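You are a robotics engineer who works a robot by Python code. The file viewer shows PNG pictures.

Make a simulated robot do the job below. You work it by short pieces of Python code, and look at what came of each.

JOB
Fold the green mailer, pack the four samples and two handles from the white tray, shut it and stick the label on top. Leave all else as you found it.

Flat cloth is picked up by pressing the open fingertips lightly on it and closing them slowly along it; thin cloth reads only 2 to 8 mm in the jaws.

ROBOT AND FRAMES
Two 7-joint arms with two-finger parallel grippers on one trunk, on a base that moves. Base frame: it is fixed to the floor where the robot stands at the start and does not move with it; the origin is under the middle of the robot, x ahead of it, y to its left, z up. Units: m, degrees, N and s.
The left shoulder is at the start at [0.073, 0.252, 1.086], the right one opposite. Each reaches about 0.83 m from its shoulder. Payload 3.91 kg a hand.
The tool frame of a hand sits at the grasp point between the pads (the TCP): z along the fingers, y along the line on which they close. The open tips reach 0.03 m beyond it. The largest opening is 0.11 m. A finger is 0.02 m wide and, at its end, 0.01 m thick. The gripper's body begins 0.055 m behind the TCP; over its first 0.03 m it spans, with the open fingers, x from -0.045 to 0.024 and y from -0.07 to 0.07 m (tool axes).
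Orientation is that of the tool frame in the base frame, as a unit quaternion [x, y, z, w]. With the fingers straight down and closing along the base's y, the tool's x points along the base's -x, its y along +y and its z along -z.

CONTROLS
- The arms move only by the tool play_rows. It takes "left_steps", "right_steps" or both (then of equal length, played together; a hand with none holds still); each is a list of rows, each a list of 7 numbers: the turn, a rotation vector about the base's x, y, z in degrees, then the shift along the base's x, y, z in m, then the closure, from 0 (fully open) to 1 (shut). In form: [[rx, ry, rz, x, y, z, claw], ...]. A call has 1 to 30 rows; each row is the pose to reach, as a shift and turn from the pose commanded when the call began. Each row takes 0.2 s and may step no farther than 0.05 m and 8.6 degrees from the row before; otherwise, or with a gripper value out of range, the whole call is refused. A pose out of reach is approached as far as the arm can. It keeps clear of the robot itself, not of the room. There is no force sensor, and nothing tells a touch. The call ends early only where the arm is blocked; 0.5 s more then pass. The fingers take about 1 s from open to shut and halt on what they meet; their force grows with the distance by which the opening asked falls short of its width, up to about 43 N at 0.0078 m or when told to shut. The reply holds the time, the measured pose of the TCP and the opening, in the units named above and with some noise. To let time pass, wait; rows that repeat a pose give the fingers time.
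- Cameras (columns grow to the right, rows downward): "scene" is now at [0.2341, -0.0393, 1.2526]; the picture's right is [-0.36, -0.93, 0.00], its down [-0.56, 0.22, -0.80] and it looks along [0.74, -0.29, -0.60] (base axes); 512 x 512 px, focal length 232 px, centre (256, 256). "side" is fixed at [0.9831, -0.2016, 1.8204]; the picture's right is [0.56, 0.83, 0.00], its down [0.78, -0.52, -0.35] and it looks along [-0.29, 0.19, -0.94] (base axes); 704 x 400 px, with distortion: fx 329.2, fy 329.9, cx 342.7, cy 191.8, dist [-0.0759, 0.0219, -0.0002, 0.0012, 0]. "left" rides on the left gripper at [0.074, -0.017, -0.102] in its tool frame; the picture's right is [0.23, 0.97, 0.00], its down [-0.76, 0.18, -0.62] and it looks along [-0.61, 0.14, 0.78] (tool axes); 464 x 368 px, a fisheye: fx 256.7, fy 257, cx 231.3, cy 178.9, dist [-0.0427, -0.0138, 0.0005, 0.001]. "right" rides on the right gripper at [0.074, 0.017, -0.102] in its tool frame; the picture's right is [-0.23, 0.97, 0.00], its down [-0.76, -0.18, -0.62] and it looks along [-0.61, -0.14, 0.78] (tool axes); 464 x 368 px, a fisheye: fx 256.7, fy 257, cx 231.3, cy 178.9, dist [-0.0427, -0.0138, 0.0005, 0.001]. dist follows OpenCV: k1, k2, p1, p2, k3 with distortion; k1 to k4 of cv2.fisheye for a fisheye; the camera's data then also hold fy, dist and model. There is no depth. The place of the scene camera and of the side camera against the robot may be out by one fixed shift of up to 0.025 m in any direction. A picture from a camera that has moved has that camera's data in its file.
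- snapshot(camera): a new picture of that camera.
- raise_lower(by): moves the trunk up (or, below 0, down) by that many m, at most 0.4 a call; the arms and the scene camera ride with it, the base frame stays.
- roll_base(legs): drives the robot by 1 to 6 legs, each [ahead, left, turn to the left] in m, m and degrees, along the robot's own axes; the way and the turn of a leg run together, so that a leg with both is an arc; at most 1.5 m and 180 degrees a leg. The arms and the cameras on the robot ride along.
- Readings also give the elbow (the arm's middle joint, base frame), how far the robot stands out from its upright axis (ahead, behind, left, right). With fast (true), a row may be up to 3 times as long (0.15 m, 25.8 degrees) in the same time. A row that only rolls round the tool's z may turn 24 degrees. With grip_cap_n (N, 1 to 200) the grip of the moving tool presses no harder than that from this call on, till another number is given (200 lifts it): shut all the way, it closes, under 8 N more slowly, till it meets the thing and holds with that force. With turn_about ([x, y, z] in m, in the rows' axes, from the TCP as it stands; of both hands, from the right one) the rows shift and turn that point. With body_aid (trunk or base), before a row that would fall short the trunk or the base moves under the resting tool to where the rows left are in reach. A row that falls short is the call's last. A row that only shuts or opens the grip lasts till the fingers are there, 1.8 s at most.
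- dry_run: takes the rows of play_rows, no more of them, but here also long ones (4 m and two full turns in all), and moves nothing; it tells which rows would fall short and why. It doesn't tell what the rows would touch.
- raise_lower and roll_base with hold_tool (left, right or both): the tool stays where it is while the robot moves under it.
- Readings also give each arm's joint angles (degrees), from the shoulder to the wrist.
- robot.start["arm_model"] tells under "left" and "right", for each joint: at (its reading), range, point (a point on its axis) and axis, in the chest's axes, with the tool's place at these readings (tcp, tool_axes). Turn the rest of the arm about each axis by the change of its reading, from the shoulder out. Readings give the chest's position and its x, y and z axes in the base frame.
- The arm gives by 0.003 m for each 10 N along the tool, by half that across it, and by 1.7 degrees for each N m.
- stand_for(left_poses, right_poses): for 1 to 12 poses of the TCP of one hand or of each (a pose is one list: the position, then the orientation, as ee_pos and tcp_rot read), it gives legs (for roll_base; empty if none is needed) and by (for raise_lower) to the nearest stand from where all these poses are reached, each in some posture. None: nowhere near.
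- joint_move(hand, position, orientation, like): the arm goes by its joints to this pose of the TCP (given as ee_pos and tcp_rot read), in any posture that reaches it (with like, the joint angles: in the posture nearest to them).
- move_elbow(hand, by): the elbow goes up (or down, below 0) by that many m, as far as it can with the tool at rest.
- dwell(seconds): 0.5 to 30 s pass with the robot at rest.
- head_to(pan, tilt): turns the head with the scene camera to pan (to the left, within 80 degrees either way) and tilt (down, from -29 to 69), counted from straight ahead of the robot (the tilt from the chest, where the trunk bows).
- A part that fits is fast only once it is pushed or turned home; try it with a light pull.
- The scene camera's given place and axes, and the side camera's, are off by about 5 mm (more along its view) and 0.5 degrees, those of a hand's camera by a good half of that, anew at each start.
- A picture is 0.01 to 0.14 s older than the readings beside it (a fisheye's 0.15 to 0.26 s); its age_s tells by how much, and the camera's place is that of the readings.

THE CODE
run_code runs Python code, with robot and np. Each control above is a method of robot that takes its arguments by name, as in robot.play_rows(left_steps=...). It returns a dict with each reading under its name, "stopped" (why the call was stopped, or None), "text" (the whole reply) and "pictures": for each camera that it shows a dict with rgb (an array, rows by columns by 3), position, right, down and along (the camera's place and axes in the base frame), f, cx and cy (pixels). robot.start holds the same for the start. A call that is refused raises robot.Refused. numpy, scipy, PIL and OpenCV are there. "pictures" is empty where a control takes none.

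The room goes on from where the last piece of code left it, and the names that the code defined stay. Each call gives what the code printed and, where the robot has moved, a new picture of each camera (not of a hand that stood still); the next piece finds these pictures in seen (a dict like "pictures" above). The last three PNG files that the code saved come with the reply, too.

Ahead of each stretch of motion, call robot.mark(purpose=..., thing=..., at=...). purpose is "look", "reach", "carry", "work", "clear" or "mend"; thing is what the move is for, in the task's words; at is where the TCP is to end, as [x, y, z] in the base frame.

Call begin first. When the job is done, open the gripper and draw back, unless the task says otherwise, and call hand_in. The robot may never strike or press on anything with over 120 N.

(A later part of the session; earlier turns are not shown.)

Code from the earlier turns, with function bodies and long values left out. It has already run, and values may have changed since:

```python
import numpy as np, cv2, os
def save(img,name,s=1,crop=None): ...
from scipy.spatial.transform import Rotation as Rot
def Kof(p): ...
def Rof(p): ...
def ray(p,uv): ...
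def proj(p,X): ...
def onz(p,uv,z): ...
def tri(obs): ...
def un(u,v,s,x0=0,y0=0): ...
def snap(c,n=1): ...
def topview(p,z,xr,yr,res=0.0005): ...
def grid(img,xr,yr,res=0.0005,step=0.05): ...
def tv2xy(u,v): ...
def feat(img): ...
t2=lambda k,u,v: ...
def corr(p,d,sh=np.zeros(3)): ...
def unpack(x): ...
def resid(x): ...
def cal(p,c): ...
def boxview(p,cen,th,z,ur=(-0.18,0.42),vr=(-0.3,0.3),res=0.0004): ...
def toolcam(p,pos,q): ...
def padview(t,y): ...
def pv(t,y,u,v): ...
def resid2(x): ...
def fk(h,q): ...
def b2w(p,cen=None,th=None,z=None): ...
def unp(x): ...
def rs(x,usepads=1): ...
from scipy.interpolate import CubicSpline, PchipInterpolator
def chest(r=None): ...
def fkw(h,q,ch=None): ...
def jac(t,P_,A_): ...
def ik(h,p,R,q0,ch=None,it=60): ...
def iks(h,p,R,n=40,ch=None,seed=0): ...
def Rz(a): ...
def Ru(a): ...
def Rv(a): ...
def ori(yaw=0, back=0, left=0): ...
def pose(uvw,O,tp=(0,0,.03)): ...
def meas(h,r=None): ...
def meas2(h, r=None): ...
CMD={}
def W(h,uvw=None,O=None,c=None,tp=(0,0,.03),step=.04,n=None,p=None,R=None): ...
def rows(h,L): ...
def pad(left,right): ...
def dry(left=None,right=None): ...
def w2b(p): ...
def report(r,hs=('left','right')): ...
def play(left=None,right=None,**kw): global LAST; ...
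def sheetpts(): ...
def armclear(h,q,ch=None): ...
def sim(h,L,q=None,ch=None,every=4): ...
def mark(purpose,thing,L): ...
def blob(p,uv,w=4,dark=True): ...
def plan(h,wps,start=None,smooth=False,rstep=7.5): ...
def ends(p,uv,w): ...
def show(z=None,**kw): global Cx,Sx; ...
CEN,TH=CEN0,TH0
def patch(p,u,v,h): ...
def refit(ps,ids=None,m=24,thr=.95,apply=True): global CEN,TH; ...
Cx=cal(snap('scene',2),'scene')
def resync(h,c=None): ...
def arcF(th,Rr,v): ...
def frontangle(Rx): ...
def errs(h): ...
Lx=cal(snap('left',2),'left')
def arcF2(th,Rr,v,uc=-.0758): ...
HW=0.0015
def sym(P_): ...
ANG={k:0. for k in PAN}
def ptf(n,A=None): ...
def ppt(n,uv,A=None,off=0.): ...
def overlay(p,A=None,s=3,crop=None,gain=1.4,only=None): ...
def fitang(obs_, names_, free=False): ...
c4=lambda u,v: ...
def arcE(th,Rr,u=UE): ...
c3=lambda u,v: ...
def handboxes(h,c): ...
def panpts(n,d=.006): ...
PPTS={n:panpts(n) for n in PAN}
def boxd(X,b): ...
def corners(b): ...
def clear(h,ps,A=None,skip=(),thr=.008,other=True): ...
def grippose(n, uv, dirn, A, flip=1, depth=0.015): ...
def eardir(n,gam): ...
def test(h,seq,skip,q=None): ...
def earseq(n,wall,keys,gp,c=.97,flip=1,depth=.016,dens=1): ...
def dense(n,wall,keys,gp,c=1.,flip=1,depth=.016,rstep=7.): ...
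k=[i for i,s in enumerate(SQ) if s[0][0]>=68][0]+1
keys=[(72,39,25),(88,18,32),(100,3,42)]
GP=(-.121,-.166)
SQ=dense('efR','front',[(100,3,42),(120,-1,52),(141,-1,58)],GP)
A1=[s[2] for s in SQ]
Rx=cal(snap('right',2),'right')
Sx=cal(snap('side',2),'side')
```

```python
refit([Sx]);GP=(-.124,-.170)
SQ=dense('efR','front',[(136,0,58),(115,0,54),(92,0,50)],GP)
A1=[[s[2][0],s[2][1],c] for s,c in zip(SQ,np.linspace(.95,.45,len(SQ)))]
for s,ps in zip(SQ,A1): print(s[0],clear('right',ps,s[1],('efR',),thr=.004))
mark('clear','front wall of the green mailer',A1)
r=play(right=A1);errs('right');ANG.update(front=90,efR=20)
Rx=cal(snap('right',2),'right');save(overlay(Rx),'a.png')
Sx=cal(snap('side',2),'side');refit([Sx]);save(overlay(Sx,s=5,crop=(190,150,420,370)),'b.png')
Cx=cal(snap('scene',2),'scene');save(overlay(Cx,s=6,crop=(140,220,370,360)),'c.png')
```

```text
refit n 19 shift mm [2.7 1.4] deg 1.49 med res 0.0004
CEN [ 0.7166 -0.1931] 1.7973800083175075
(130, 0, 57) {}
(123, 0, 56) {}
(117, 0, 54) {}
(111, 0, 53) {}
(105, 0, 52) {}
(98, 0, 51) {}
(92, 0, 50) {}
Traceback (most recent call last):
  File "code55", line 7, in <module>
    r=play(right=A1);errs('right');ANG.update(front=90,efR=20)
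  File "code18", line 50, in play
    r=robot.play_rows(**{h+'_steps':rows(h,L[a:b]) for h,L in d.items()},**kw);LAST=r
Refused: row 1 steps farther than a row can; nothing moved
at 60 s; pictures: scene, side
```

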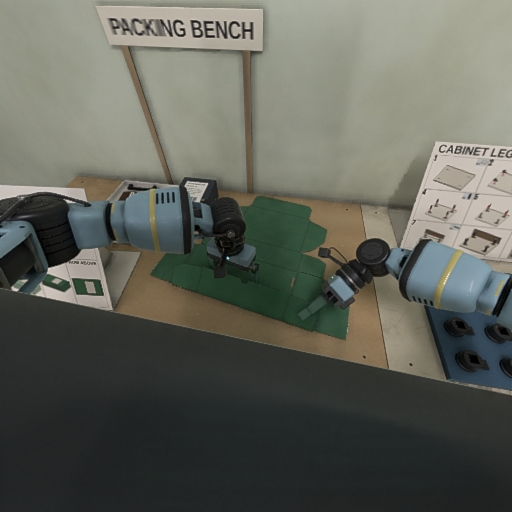

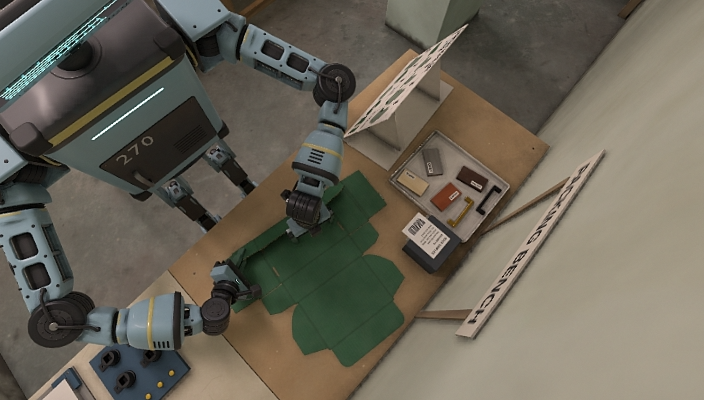

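```python
def fix(h,L):
    out=[];prev=CMD[h]
    for ps in L:
        out+=plan(h,[dict(p=ps[0],R=ps[1],c=ps[2],step=.048,n=max(1,int(np.ceil(max(np.linalg.norm(ps[0]-prev[0])/.049,np.degrees(Rot.from_matrix(ps[1]@prev[1].T).magnitude())/8.4)))))],start=prev);prev=ps
    return out
def pad(left,right):
    d={h:fix(h,L) for h,L in(('left',left),('right',right)) if L};n=max(len(L) for L in d.values())
    return {h:L+[L[-1]]*(n-len(L)) for h,L in d.items()},n
def views3(A=None,hand='right',fit=True,ids=None):
    global Rx,Sx,Cx,Lx
    Sx=cal(snap('side',2),'side');Cx=cal(snap('scene',2),'scene')
    if fit: refit([Sx],ids=ids)
    if hand=='right': Rx=Hx=cal(snap('right',2),'right')
    else: Lx=Hx=cal(snap('left',2),'left')
    save(overlay(Hx,A),'a.png');save(overlay(Sx,A,s=5,crop=SCROP),'b.png');save(overlay(Cx,A,s=5,crop=CCROP),'c.png')
SCROP=(190,150,420,370);CCROP=(130,170,390,370)
mark('clear','front wall of the green mailer',A1)
r=play(right=A1);errs('right');ANG.update(front=90,efR=20)
views3()
```

```text
t 62.4 stopped None {"right joints allow a turn about the tool's z of": [0.0, -360.0]}
left tip(box) [0.0016 0.0407 0.0025] err mm [ 2.5 -2.   6.5] deg [-0.4 -0.4  0.7] grip 0.1101 q [  79   32  -92   94 -110   78 -129] elbow [0.52 0.07 1.14]
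right tip(box) [-0.0744 -0.1604  0.0348] err mm [ 2.4 -0.8 -0.5] deg [ 0.3 -0.1  0. ] grip 0.0611 q [ 71  45 -94 118  67 -39 172] elbow [ 0.61 -0.8   1.12]
right err mm [[2.4, -0.8, -0.5], [2.0, -1.0, -0.6], [2.4, -2.6, -0.3]] [ 2.3 -1.4 -0.5] deg [[0.3, -0.1, 0.0], [0.1, 0.1, 0.0], [0.1, -0.0, 0.0]]
refit n 20 shift mm [ 0.3 -0.3] deg 0.30 med res 0.0002
CEN [ 0.7169 -0.1934] 2.0960734484866514
at 62 s; pictures: scene, right, side, a.png, b.png, c.png
```

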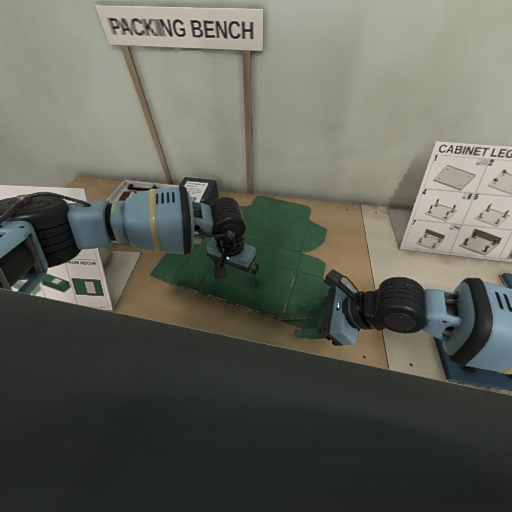

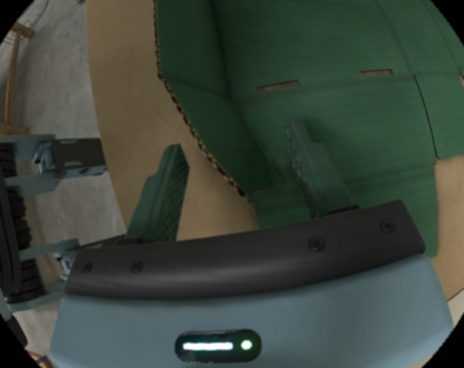

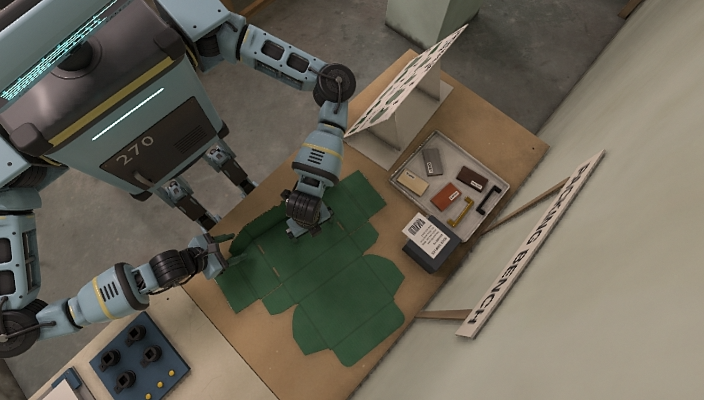

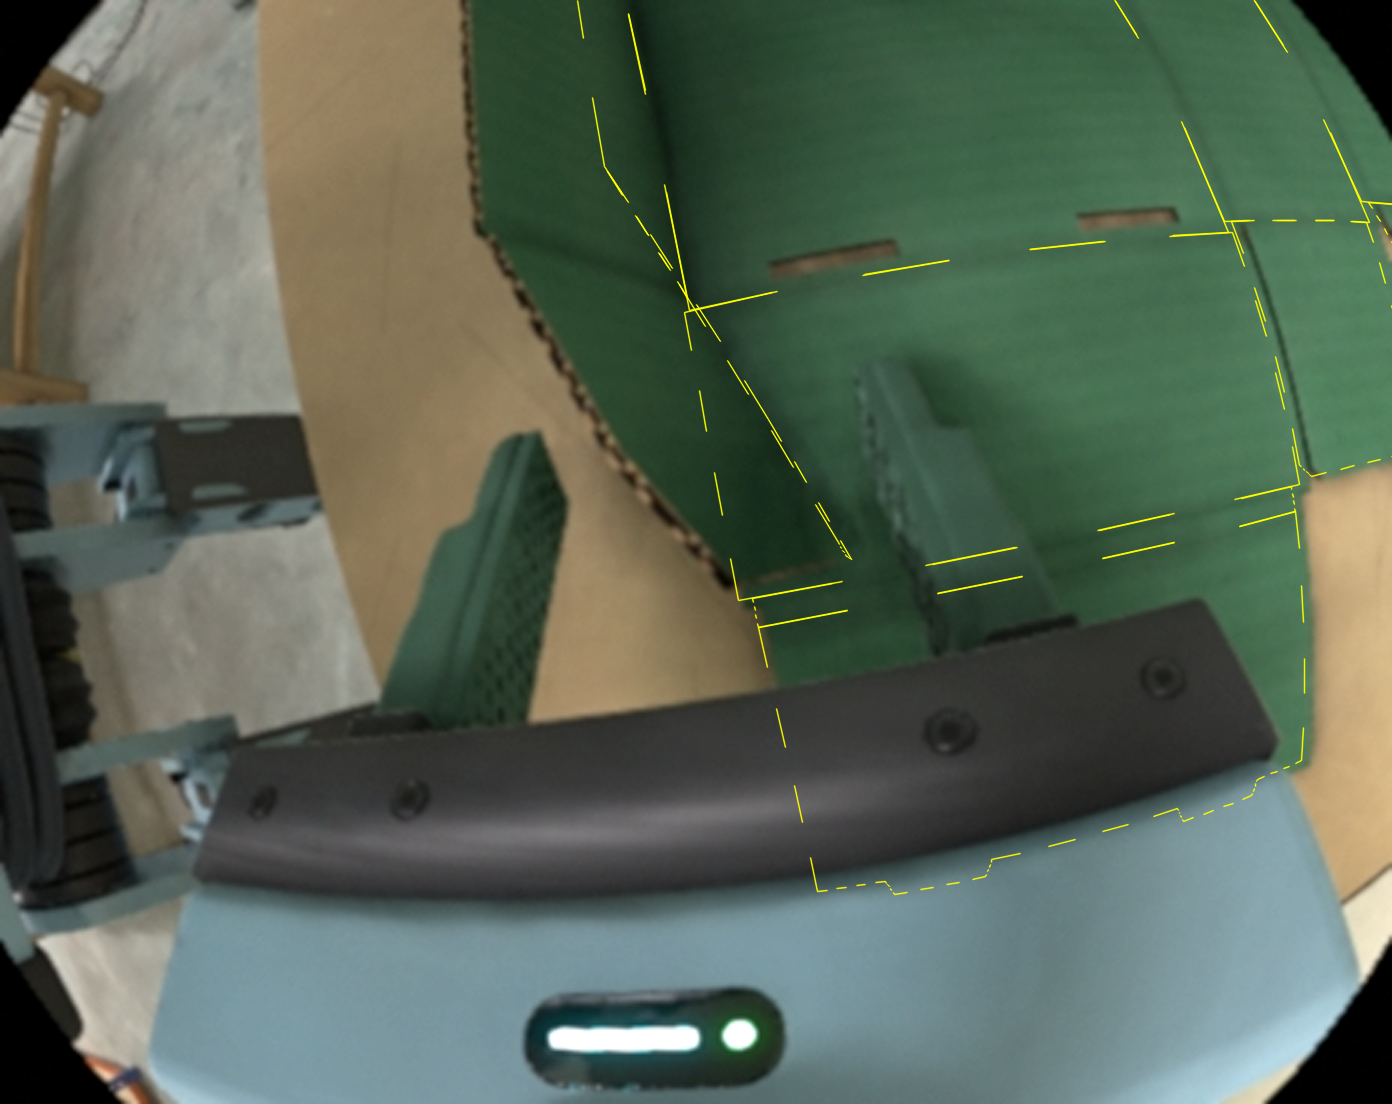

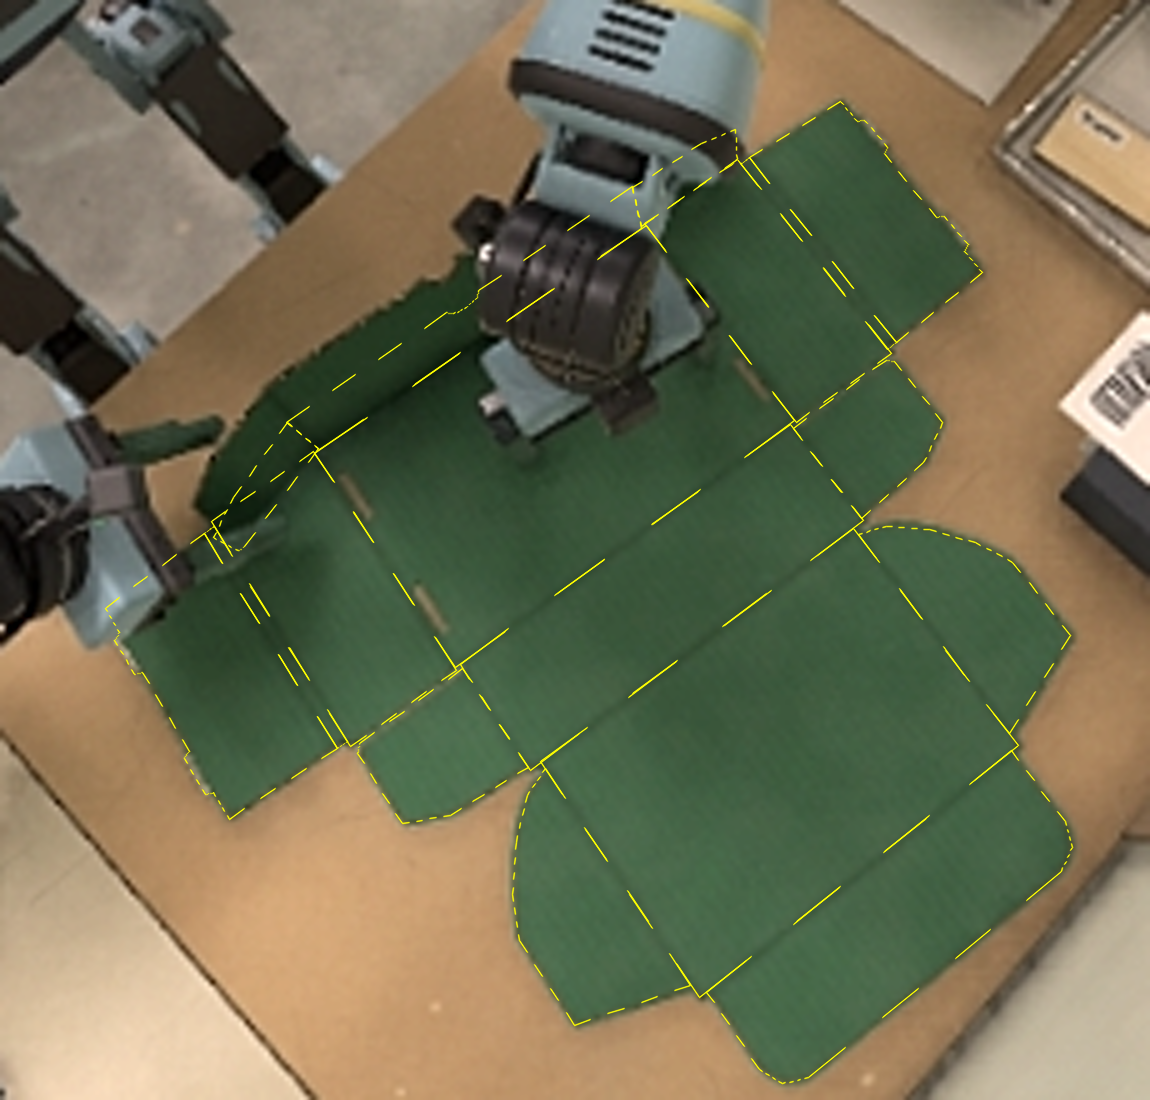

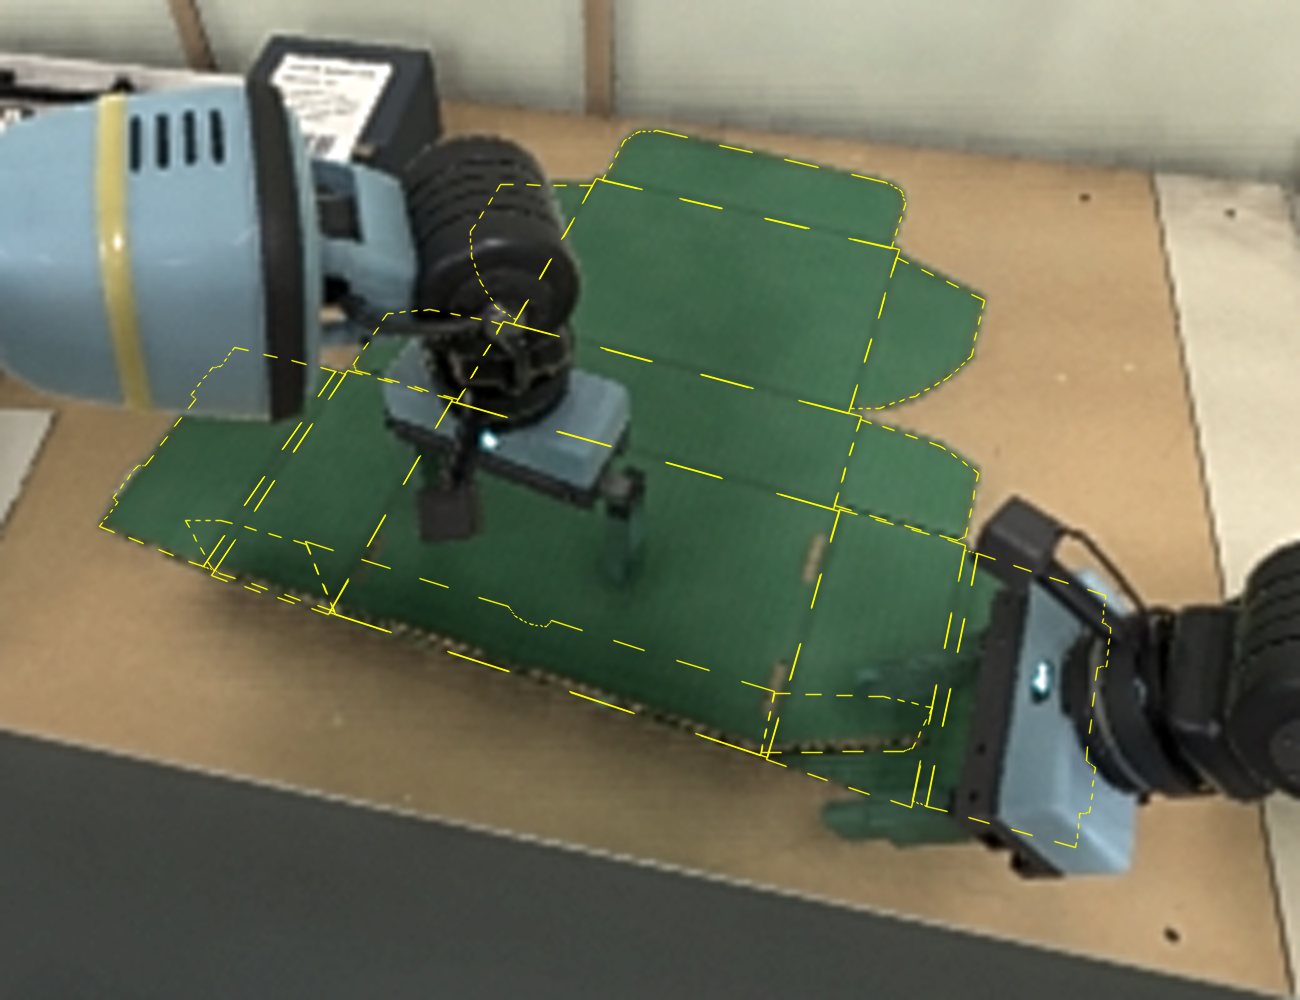

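```python
s5=lambda u,v:un(u,v,5,*SCROP[:2]);k5=lambda u,v:un(u,v,5,*CCROP[:2])
x_=fitang([(Rx,'front',(-.1505,-.119),c3(480,233)),(Rx,'efR',(-.132,-.1937),c3(728,585)),(Sx,'front',(-.1505,-.119),s5(268,387)),(Cx,'front',(-.1505,-.119),k5(768,752))],['front','efR'])
ANG['front'],ANG['efR']=x_[:2]
print(r['chest position'],r['trunk travel left (down, up)'],r['robot x, y, heading'])
```

```text
{'front': np.float64(69.1), 'efR': np.float64(20.5)} [] res [-1.7 -3.8 -0.8 -1.2 -0.5  0.1 -2.  -0.9]
[0.2974, -0.3781, 1.2511] [-0.5, 0.014] [0.3029, -0.3779, 9.9]
at 62 s; pictures: none, as the robot has not moved
```

```python
Rb=Rz(np.degrees(TH));Oc=Rb.T@CMD['right'][1];print(Oc)
At=dict(ANG,front=63,efR=-32)
print(ppt('efR',[(-.132,-.1937),(-.085,-.1937),(-.1445,-.169)],At),ppt('efR',[(-.132,-.1937),(-.085,-.1937),(-.1445,-.169)]))
g=.0305
print(w2b(CMD['right'][0]+CMD['right'][1]@[0,g,.03]))
O4=Rz(8)@Oc
def padgap(ps,A,n='efR'):
    p,R,c=ps;X=(b2w(ppt(n,PPTS[n],A))-p)@R;m=(np.abs(X[:,0])<.01)&(X[:,2]<.03)
    return (.055*(1-c)-X[m,1].max()-.0015, m.sum())
for u in(-.12,-.125,-.13,-.135):
    ps=[*pose((u,-.163,.03),O4,(0,g,.03)),.45];print(u,padgap(ps,At),clear('right',ps,At,thr=.003))
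```

```text
[[ 0.0264  0.9994 -0.0234]
 [ 0.7659 -0.0052  0.6429]
 [ 0.6424 -0.0349 -0.7656]]
[[-0.1378 -0.1823  0.0316]
 [-0.1164 -0.1823 -0.0102]
 [-0.1318 -0.1614  0.0487]] [[-0.0729 -0.189   0.0613]
 [-0.0561 -0.189   0.0174]
 [-0.0854 -0.1658  0.0699]]
[-0.0475 -0.1592  0.0342]
-0.12 (np.float64(0.000608502744050153), np.int64(15)) {'tip+1/efR': 1}
-0.125 (np.float64(-0.0043433795846424695), np.int64(16)) {'tip+1/efR': -2}
-0.13 (np.float64(-0.009295261913334985), np.int64(17)) {'tip+1/efR': -6}
-0.135 (np.float64(-0.014247144242027611), np.int64(17)) {'tip+1/efR': -6}
at 62 s; pictures: none, as the robot has not moved
```

```python
GP=(-.121,-.165)
S_=earseq('efR','front',[(84,14,42)],GP)[0]
A1=plan('right',[W('right',p=S_[2][0],R=S_[2][1],c=1,n=4)])
SQ=dense('efR','front',[(84,14,42),(100,3,45),(120,-1,52),(138,-1,57)],GP)
A1+=[A1[-1]]+[s[2] for s in SQ]
sim('right',A1,every=3);dry(right=A1)
mark('work','front wall of the green mailer',A1)
r=play(right=A1,grip_cap_n=22);errs('right');ANG.update(SQ[-1][1])
views3()
```

```text
right 2 [ 73.  45. -97. 114.  79. -32. 148.] err 0.0001 elbow [ 0.62 -0.79  1.12] sheet 0.49
  right 5 [ 72.  45. -97. 112.  86. -31. 144.] err 0.0000 elbow [ 0.62 -0.79  1.12] sheet 0.49
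  right 8 [ 73.  42. -95. 106.  99. -39. 151.] err 0.0000 elbow [ 0.63 -0.78  1.12] sheet 0.49
  right 11 [ 73.  35. -92.  91. 117. -56. 148.] err 0.0000 elbow [ 0.64 -0.74  1.11] sheet 0.49
  right 13 [ 72.  28. -91.  77. 127. -70. 144.] err 0.0000 elbow [ 0.65 -0.71  1.1 ] sheet 0.49
right max err 0.0001 min sheet clearance 0.485
dry 14 rows: every row is in reach
t 65.6 stopped None {"right joints allow a turn about the tool's z of": [40.0, -320.0]}
left tip(box) [0.0016 0.0419 0.0076] err mm [ 2.5 -0.3 11.6] deg [-2.  -0.4  0.3] grip 0.109 q [  79   34  -91   94 -109   77 -131] elbow [0.51 0.08 1.14]
right tip(box) [-0.0561 -0.1575  0.0272] err mm [ 0.3 -1.6  5.1] deg [ 1.4 -0.2  0. ] grip 0.0118 q [ 71  29 -89  76 127 -71 144] elbow [ 0.64 -0.71  1.1 ]
right err mm [[0.3, -1.6, 5.1], [1.7, -2.5, 6.2], [1.0, -1.3, 6.4]] [ 1.  -1.8  5.9] deg [[1.4, -0.2, 0.0], [1.4, -0.2, 0.1], [1.3, -0.3, -0.0]]
refit n 14 shift mm [-0.5 -0.8] deg -0.36 med res 0.0003
CEN [ 0.7164 -0.1942] 1.7377939241016107
at 66 s; pictures: scene, right, left, side, a.png, b.png, c.png
```

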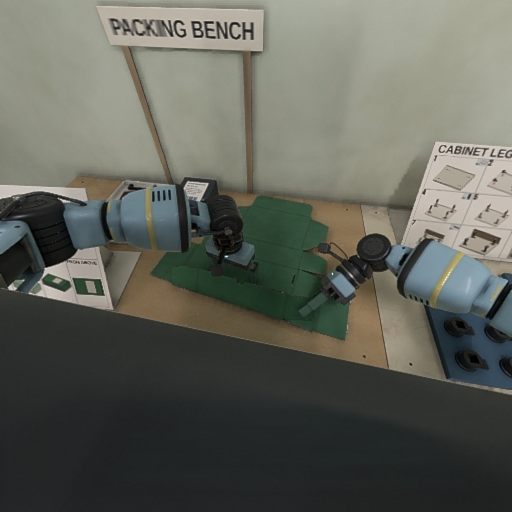

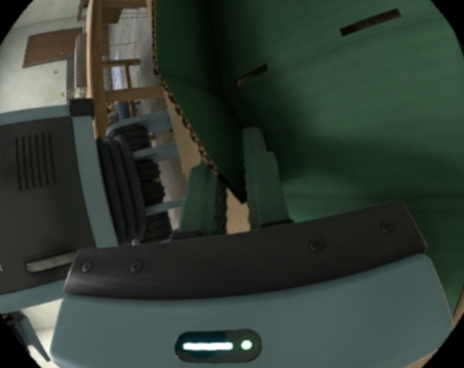

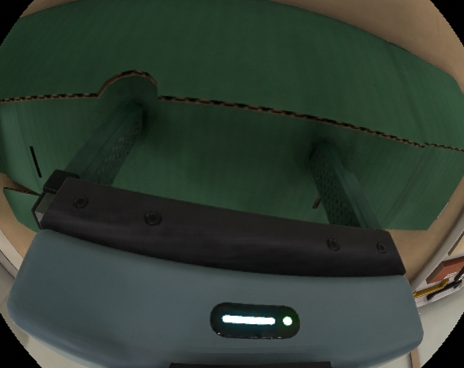

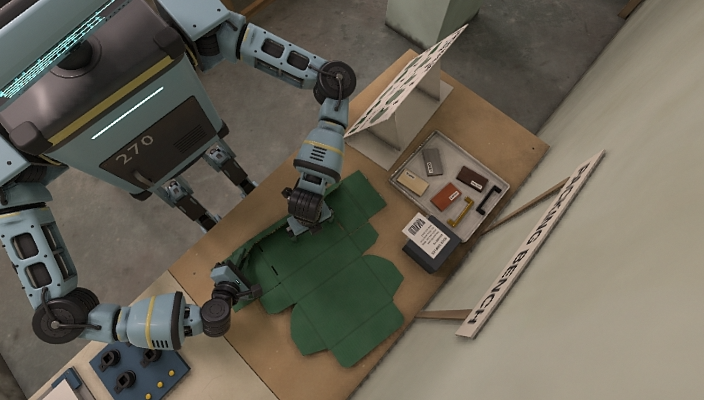

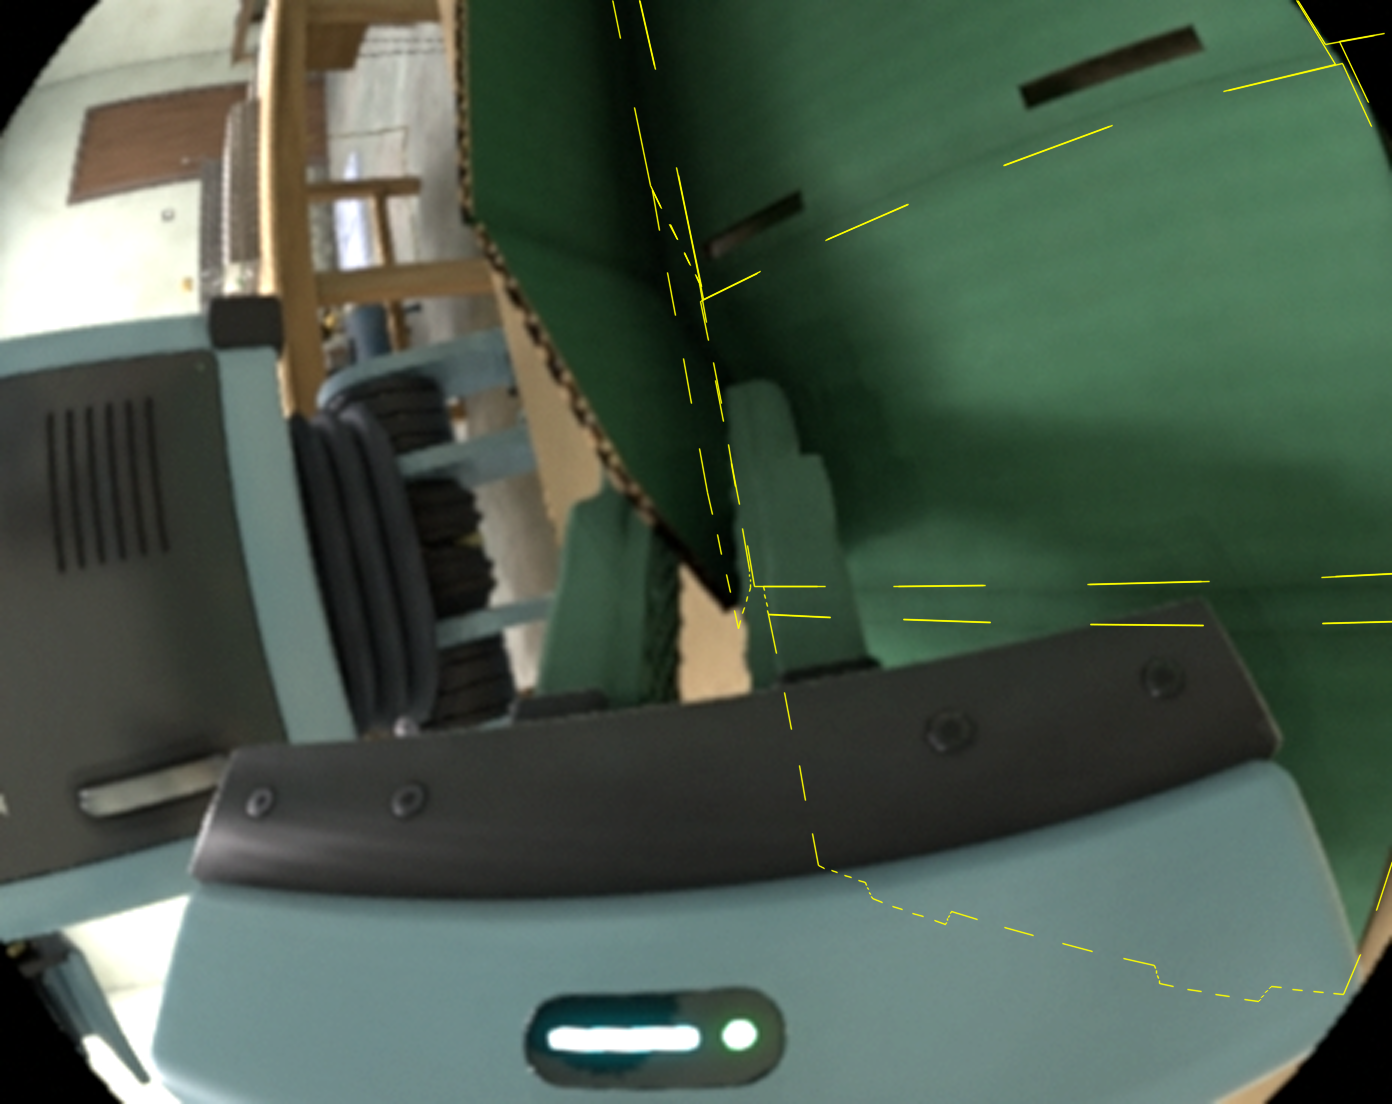

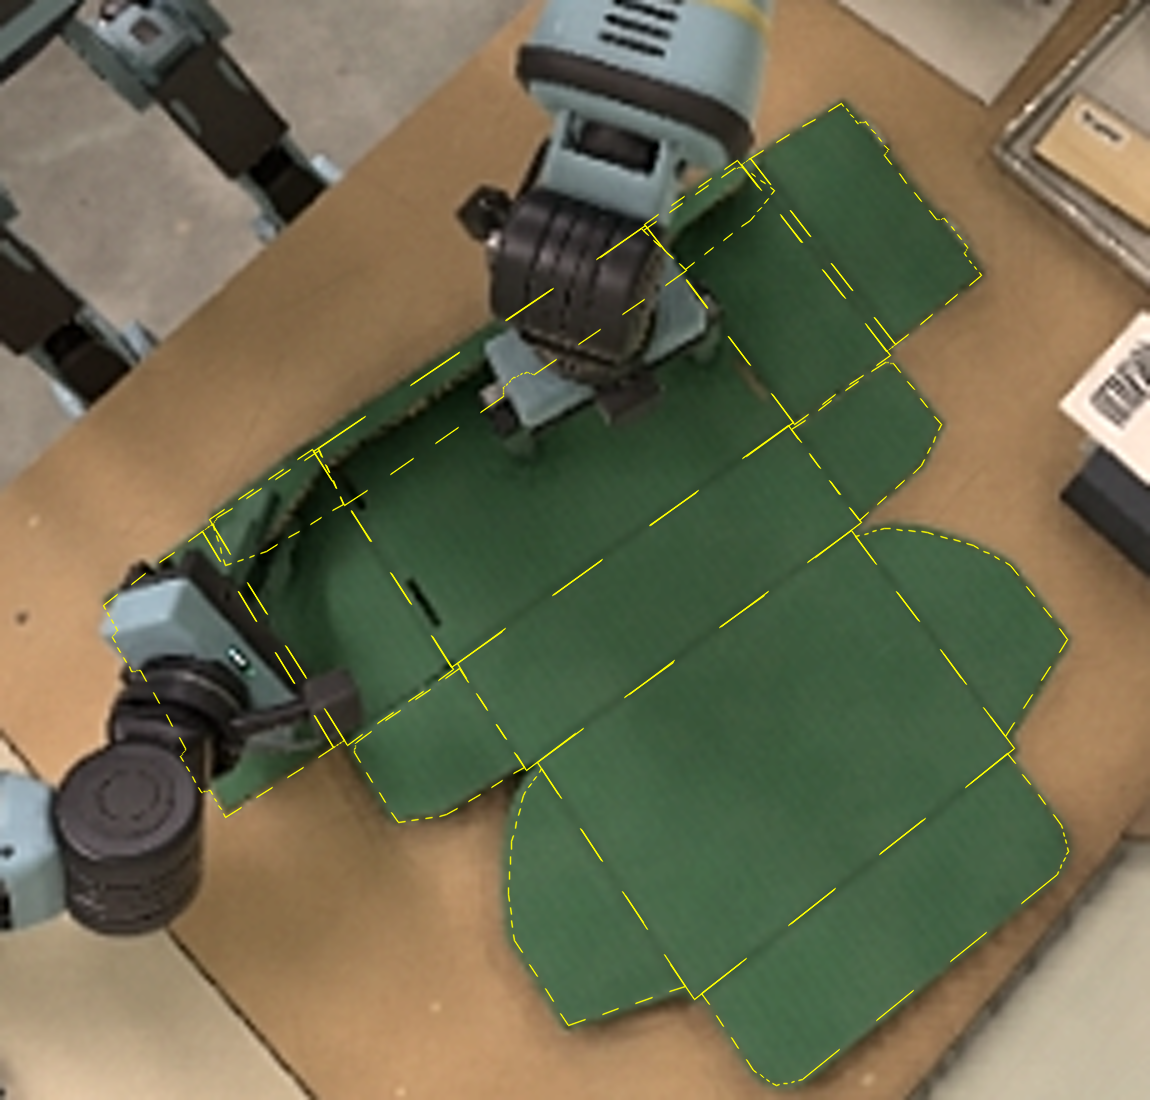

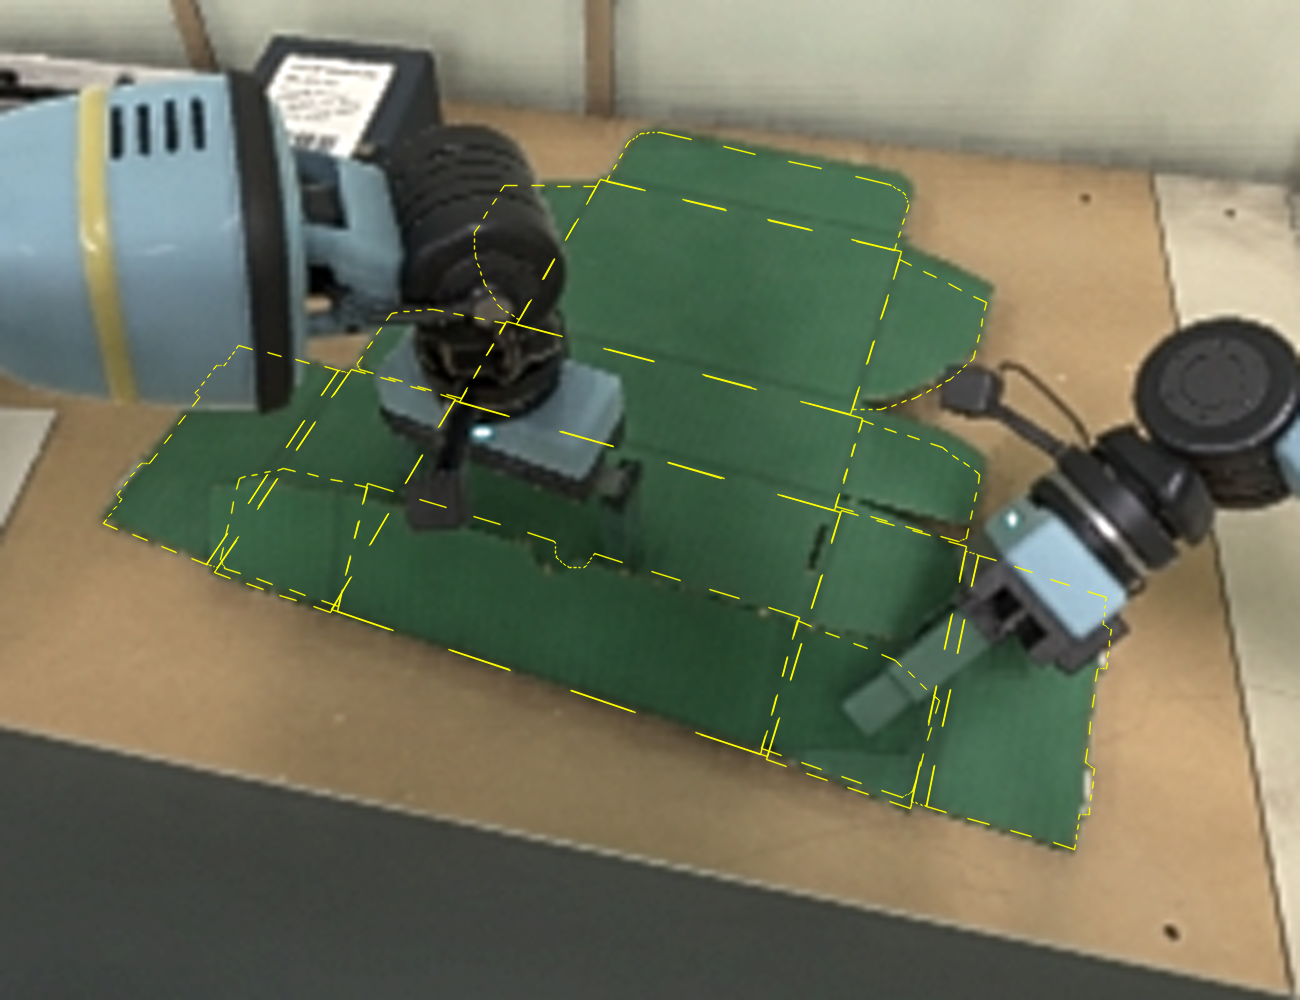

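```python
SQ=dense('efR','front',[(138,-1,57),(115,0,53),(92,0,46)],GP)
A1=[s[2] for s in SQ];A1+=[A1[-1]]
dry(right=A1)
mark('mend','front wall of the green mailer',A1)
r=play(right=A1,grip_cap_n=200);errs('right');ANG.update(SQ[-1][1])
views3()
```

```text
dry 8 rows: every row is in reach
t 67.7 stopped None {"right joints allow a turn about the tool's z of": [10.0, -360.0]}
left tip(box) [0.001  0.0427 0.0035] err mm [ 1.9 -1.1  7.5] deg [-0.4 -0.1 -0.2] grip 0.1094 q [  79   33  -92   94 -110   78 -130] elbow [0.52 0.07 1.13]
right tip(box) [-0.075  -0.1559  0.0299] err mm [ 1.6 -1.5 -2.5] deg [-1.3 -0.4 -0.3] grip 0.0023 q [ 73  45 -98 117  66 -33 173] elbow [ 0.61 -0.79  1.12]
right err mm [[1.6, -1.5, -2.5], [3.7, -1.3, -2.5], [-0.4, 0.0, -2.5]] [ 1.6 -0.9 -2.5] deg [[-1.3, -0.4, -0.3], [-1.4, -0.2, -0.2], [-1.3, -0.3, -0.2]]
refit n 19 shift mm [2.8 6.1] deg 0.77 med res 0.0002
CEN [ 0.7191 -0.188 ] 2.511440123548096
at 68 s; pictures: scene, right, left, side, a.png, b.png, c.png
```

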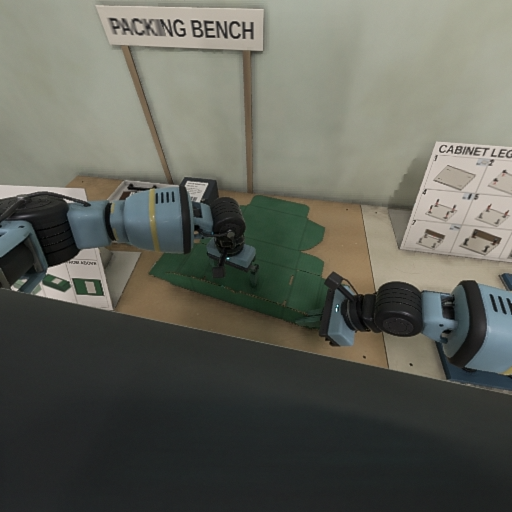

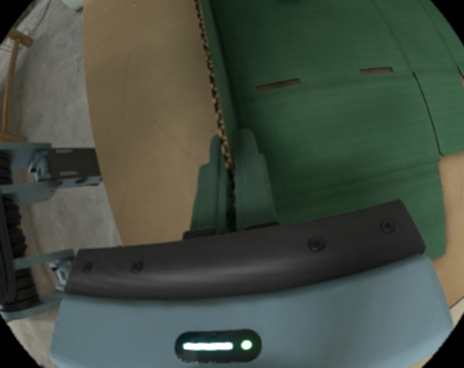

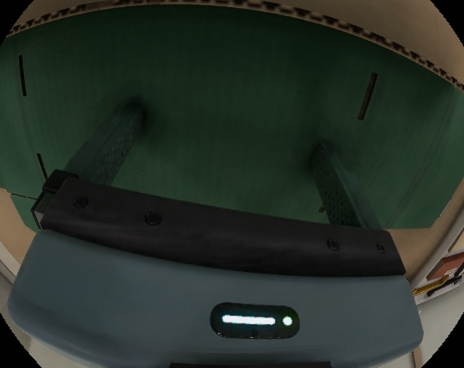

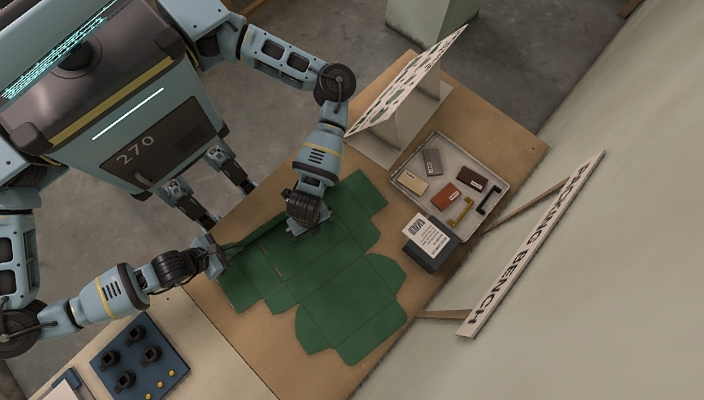

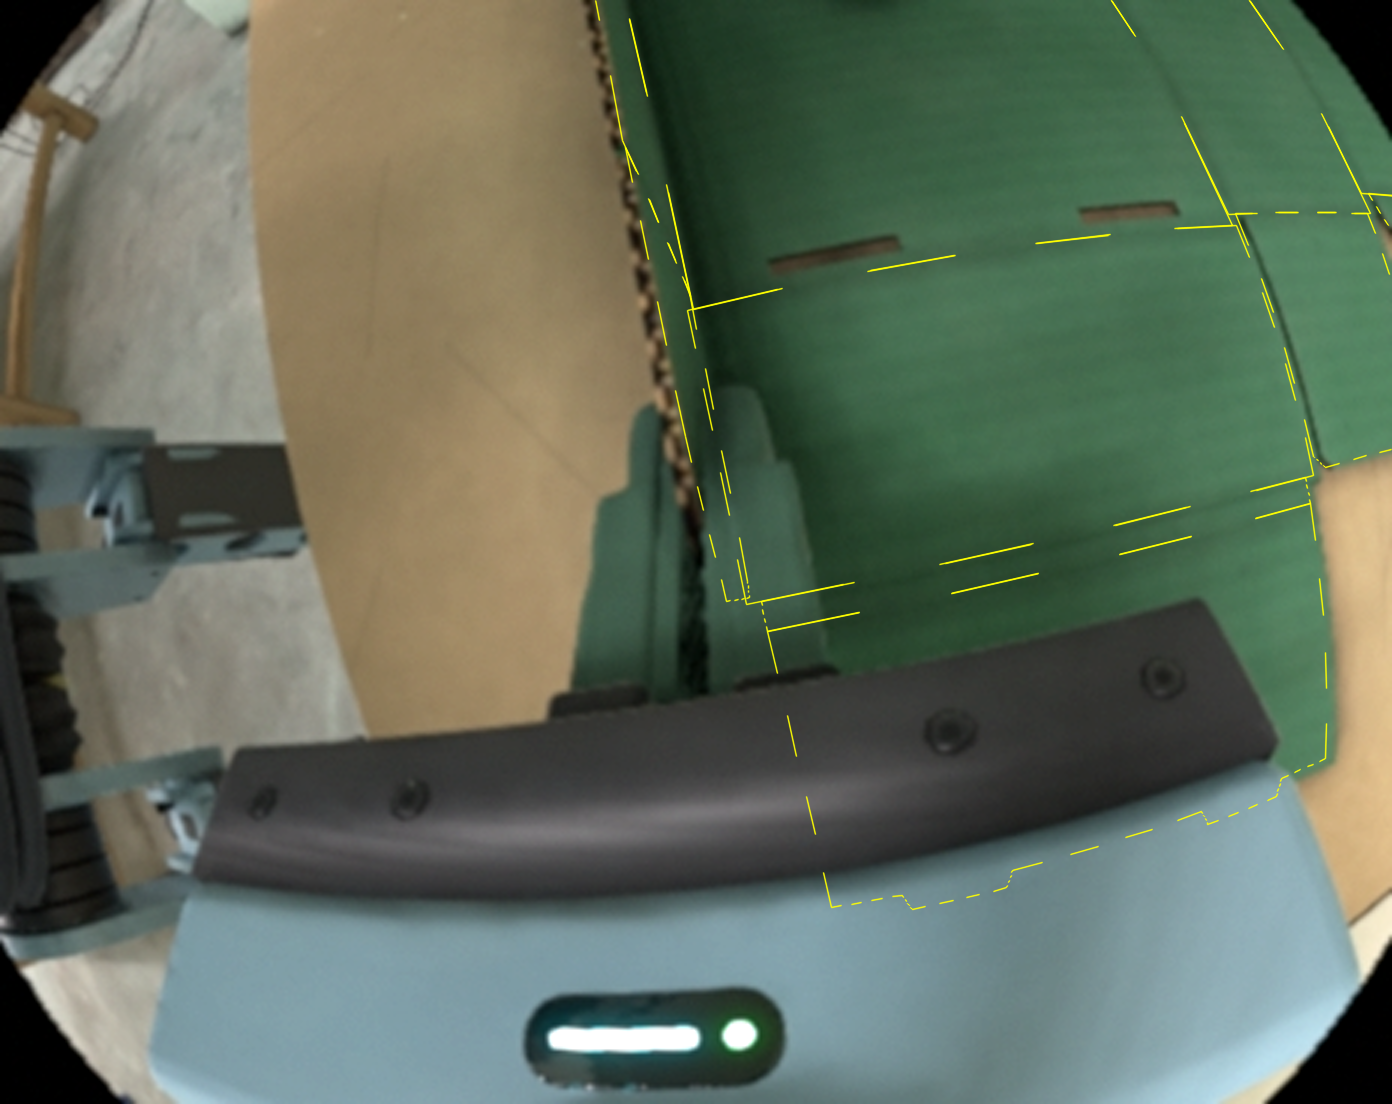

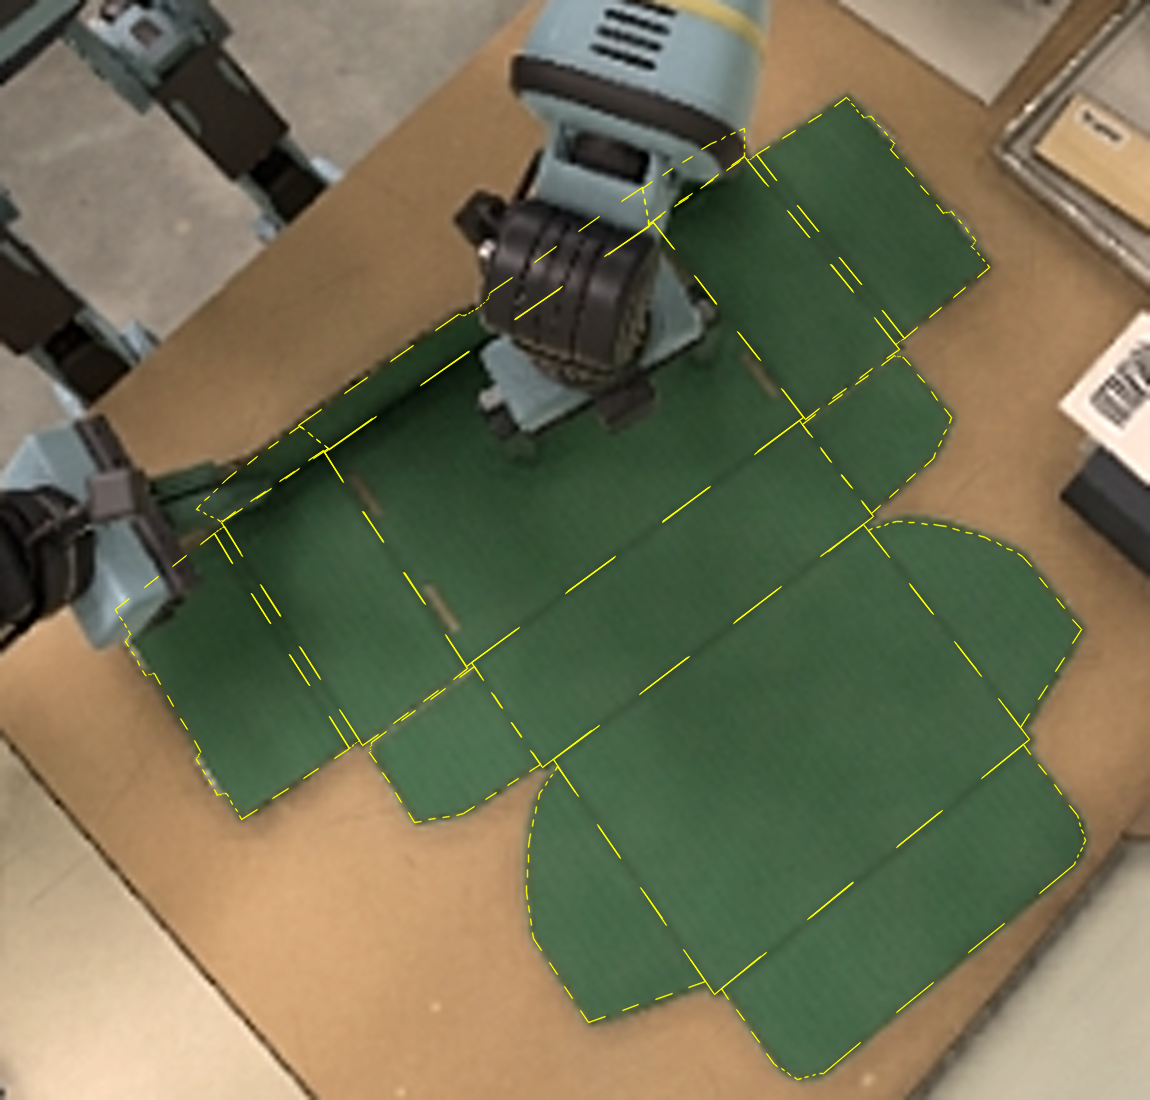

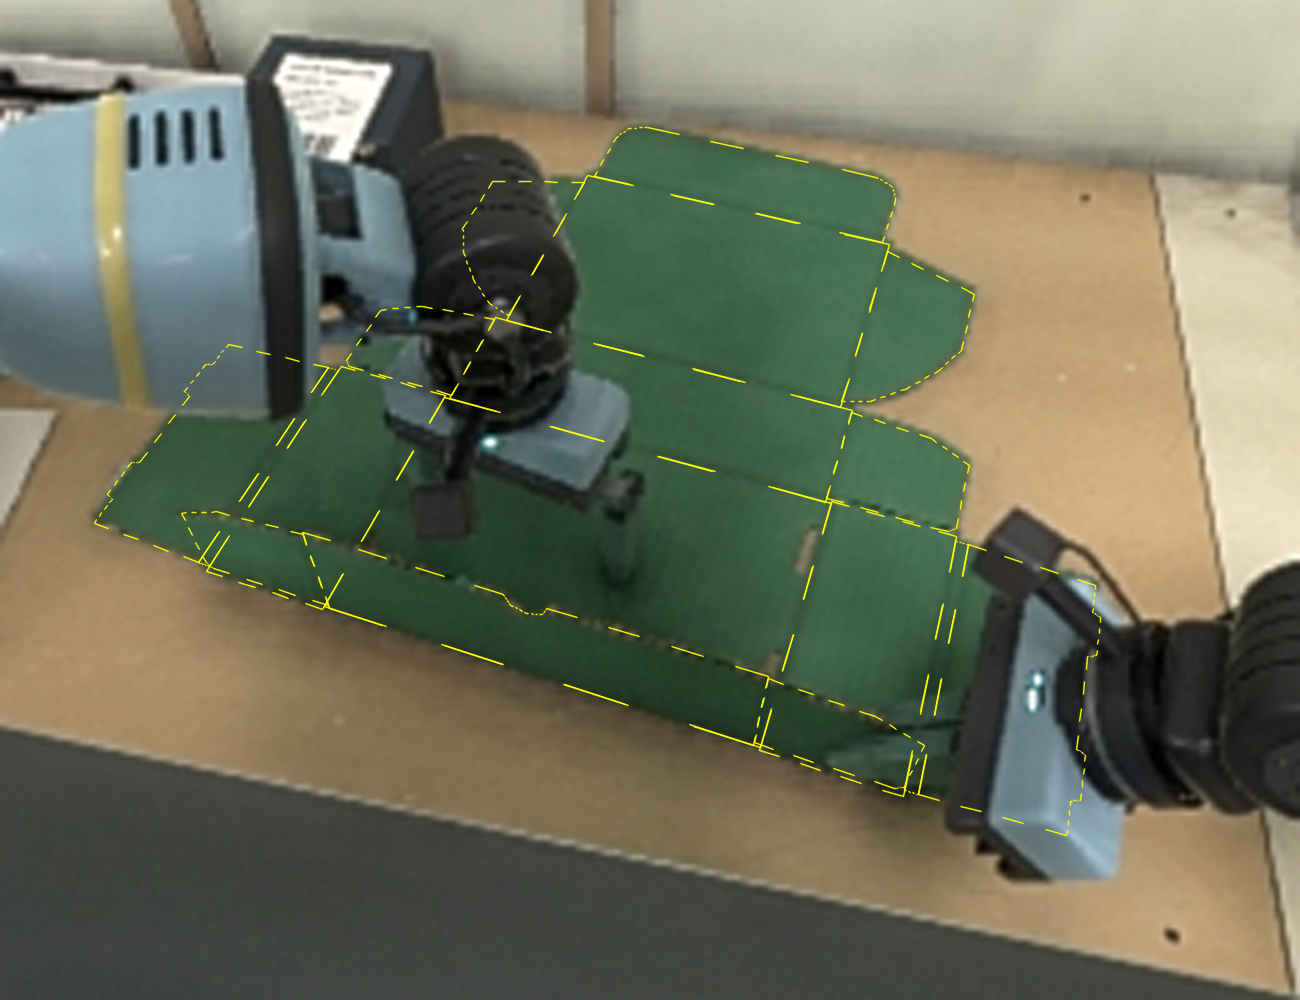

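```python
import inspect
print(HW,SCROP,CCROP)
views3(None,'right',fit=True)
```

```text
0.0015 (190, 150, 420, 370) (130, 170, 390, 370)
refit n 19 shift mm [0.1 0.1] deg -0.01 med res 0.0001
CEN [ 0.7191 -0.1879] 2.50245914688462
at 68 s; pictures: a.png, b.png, c.png
```

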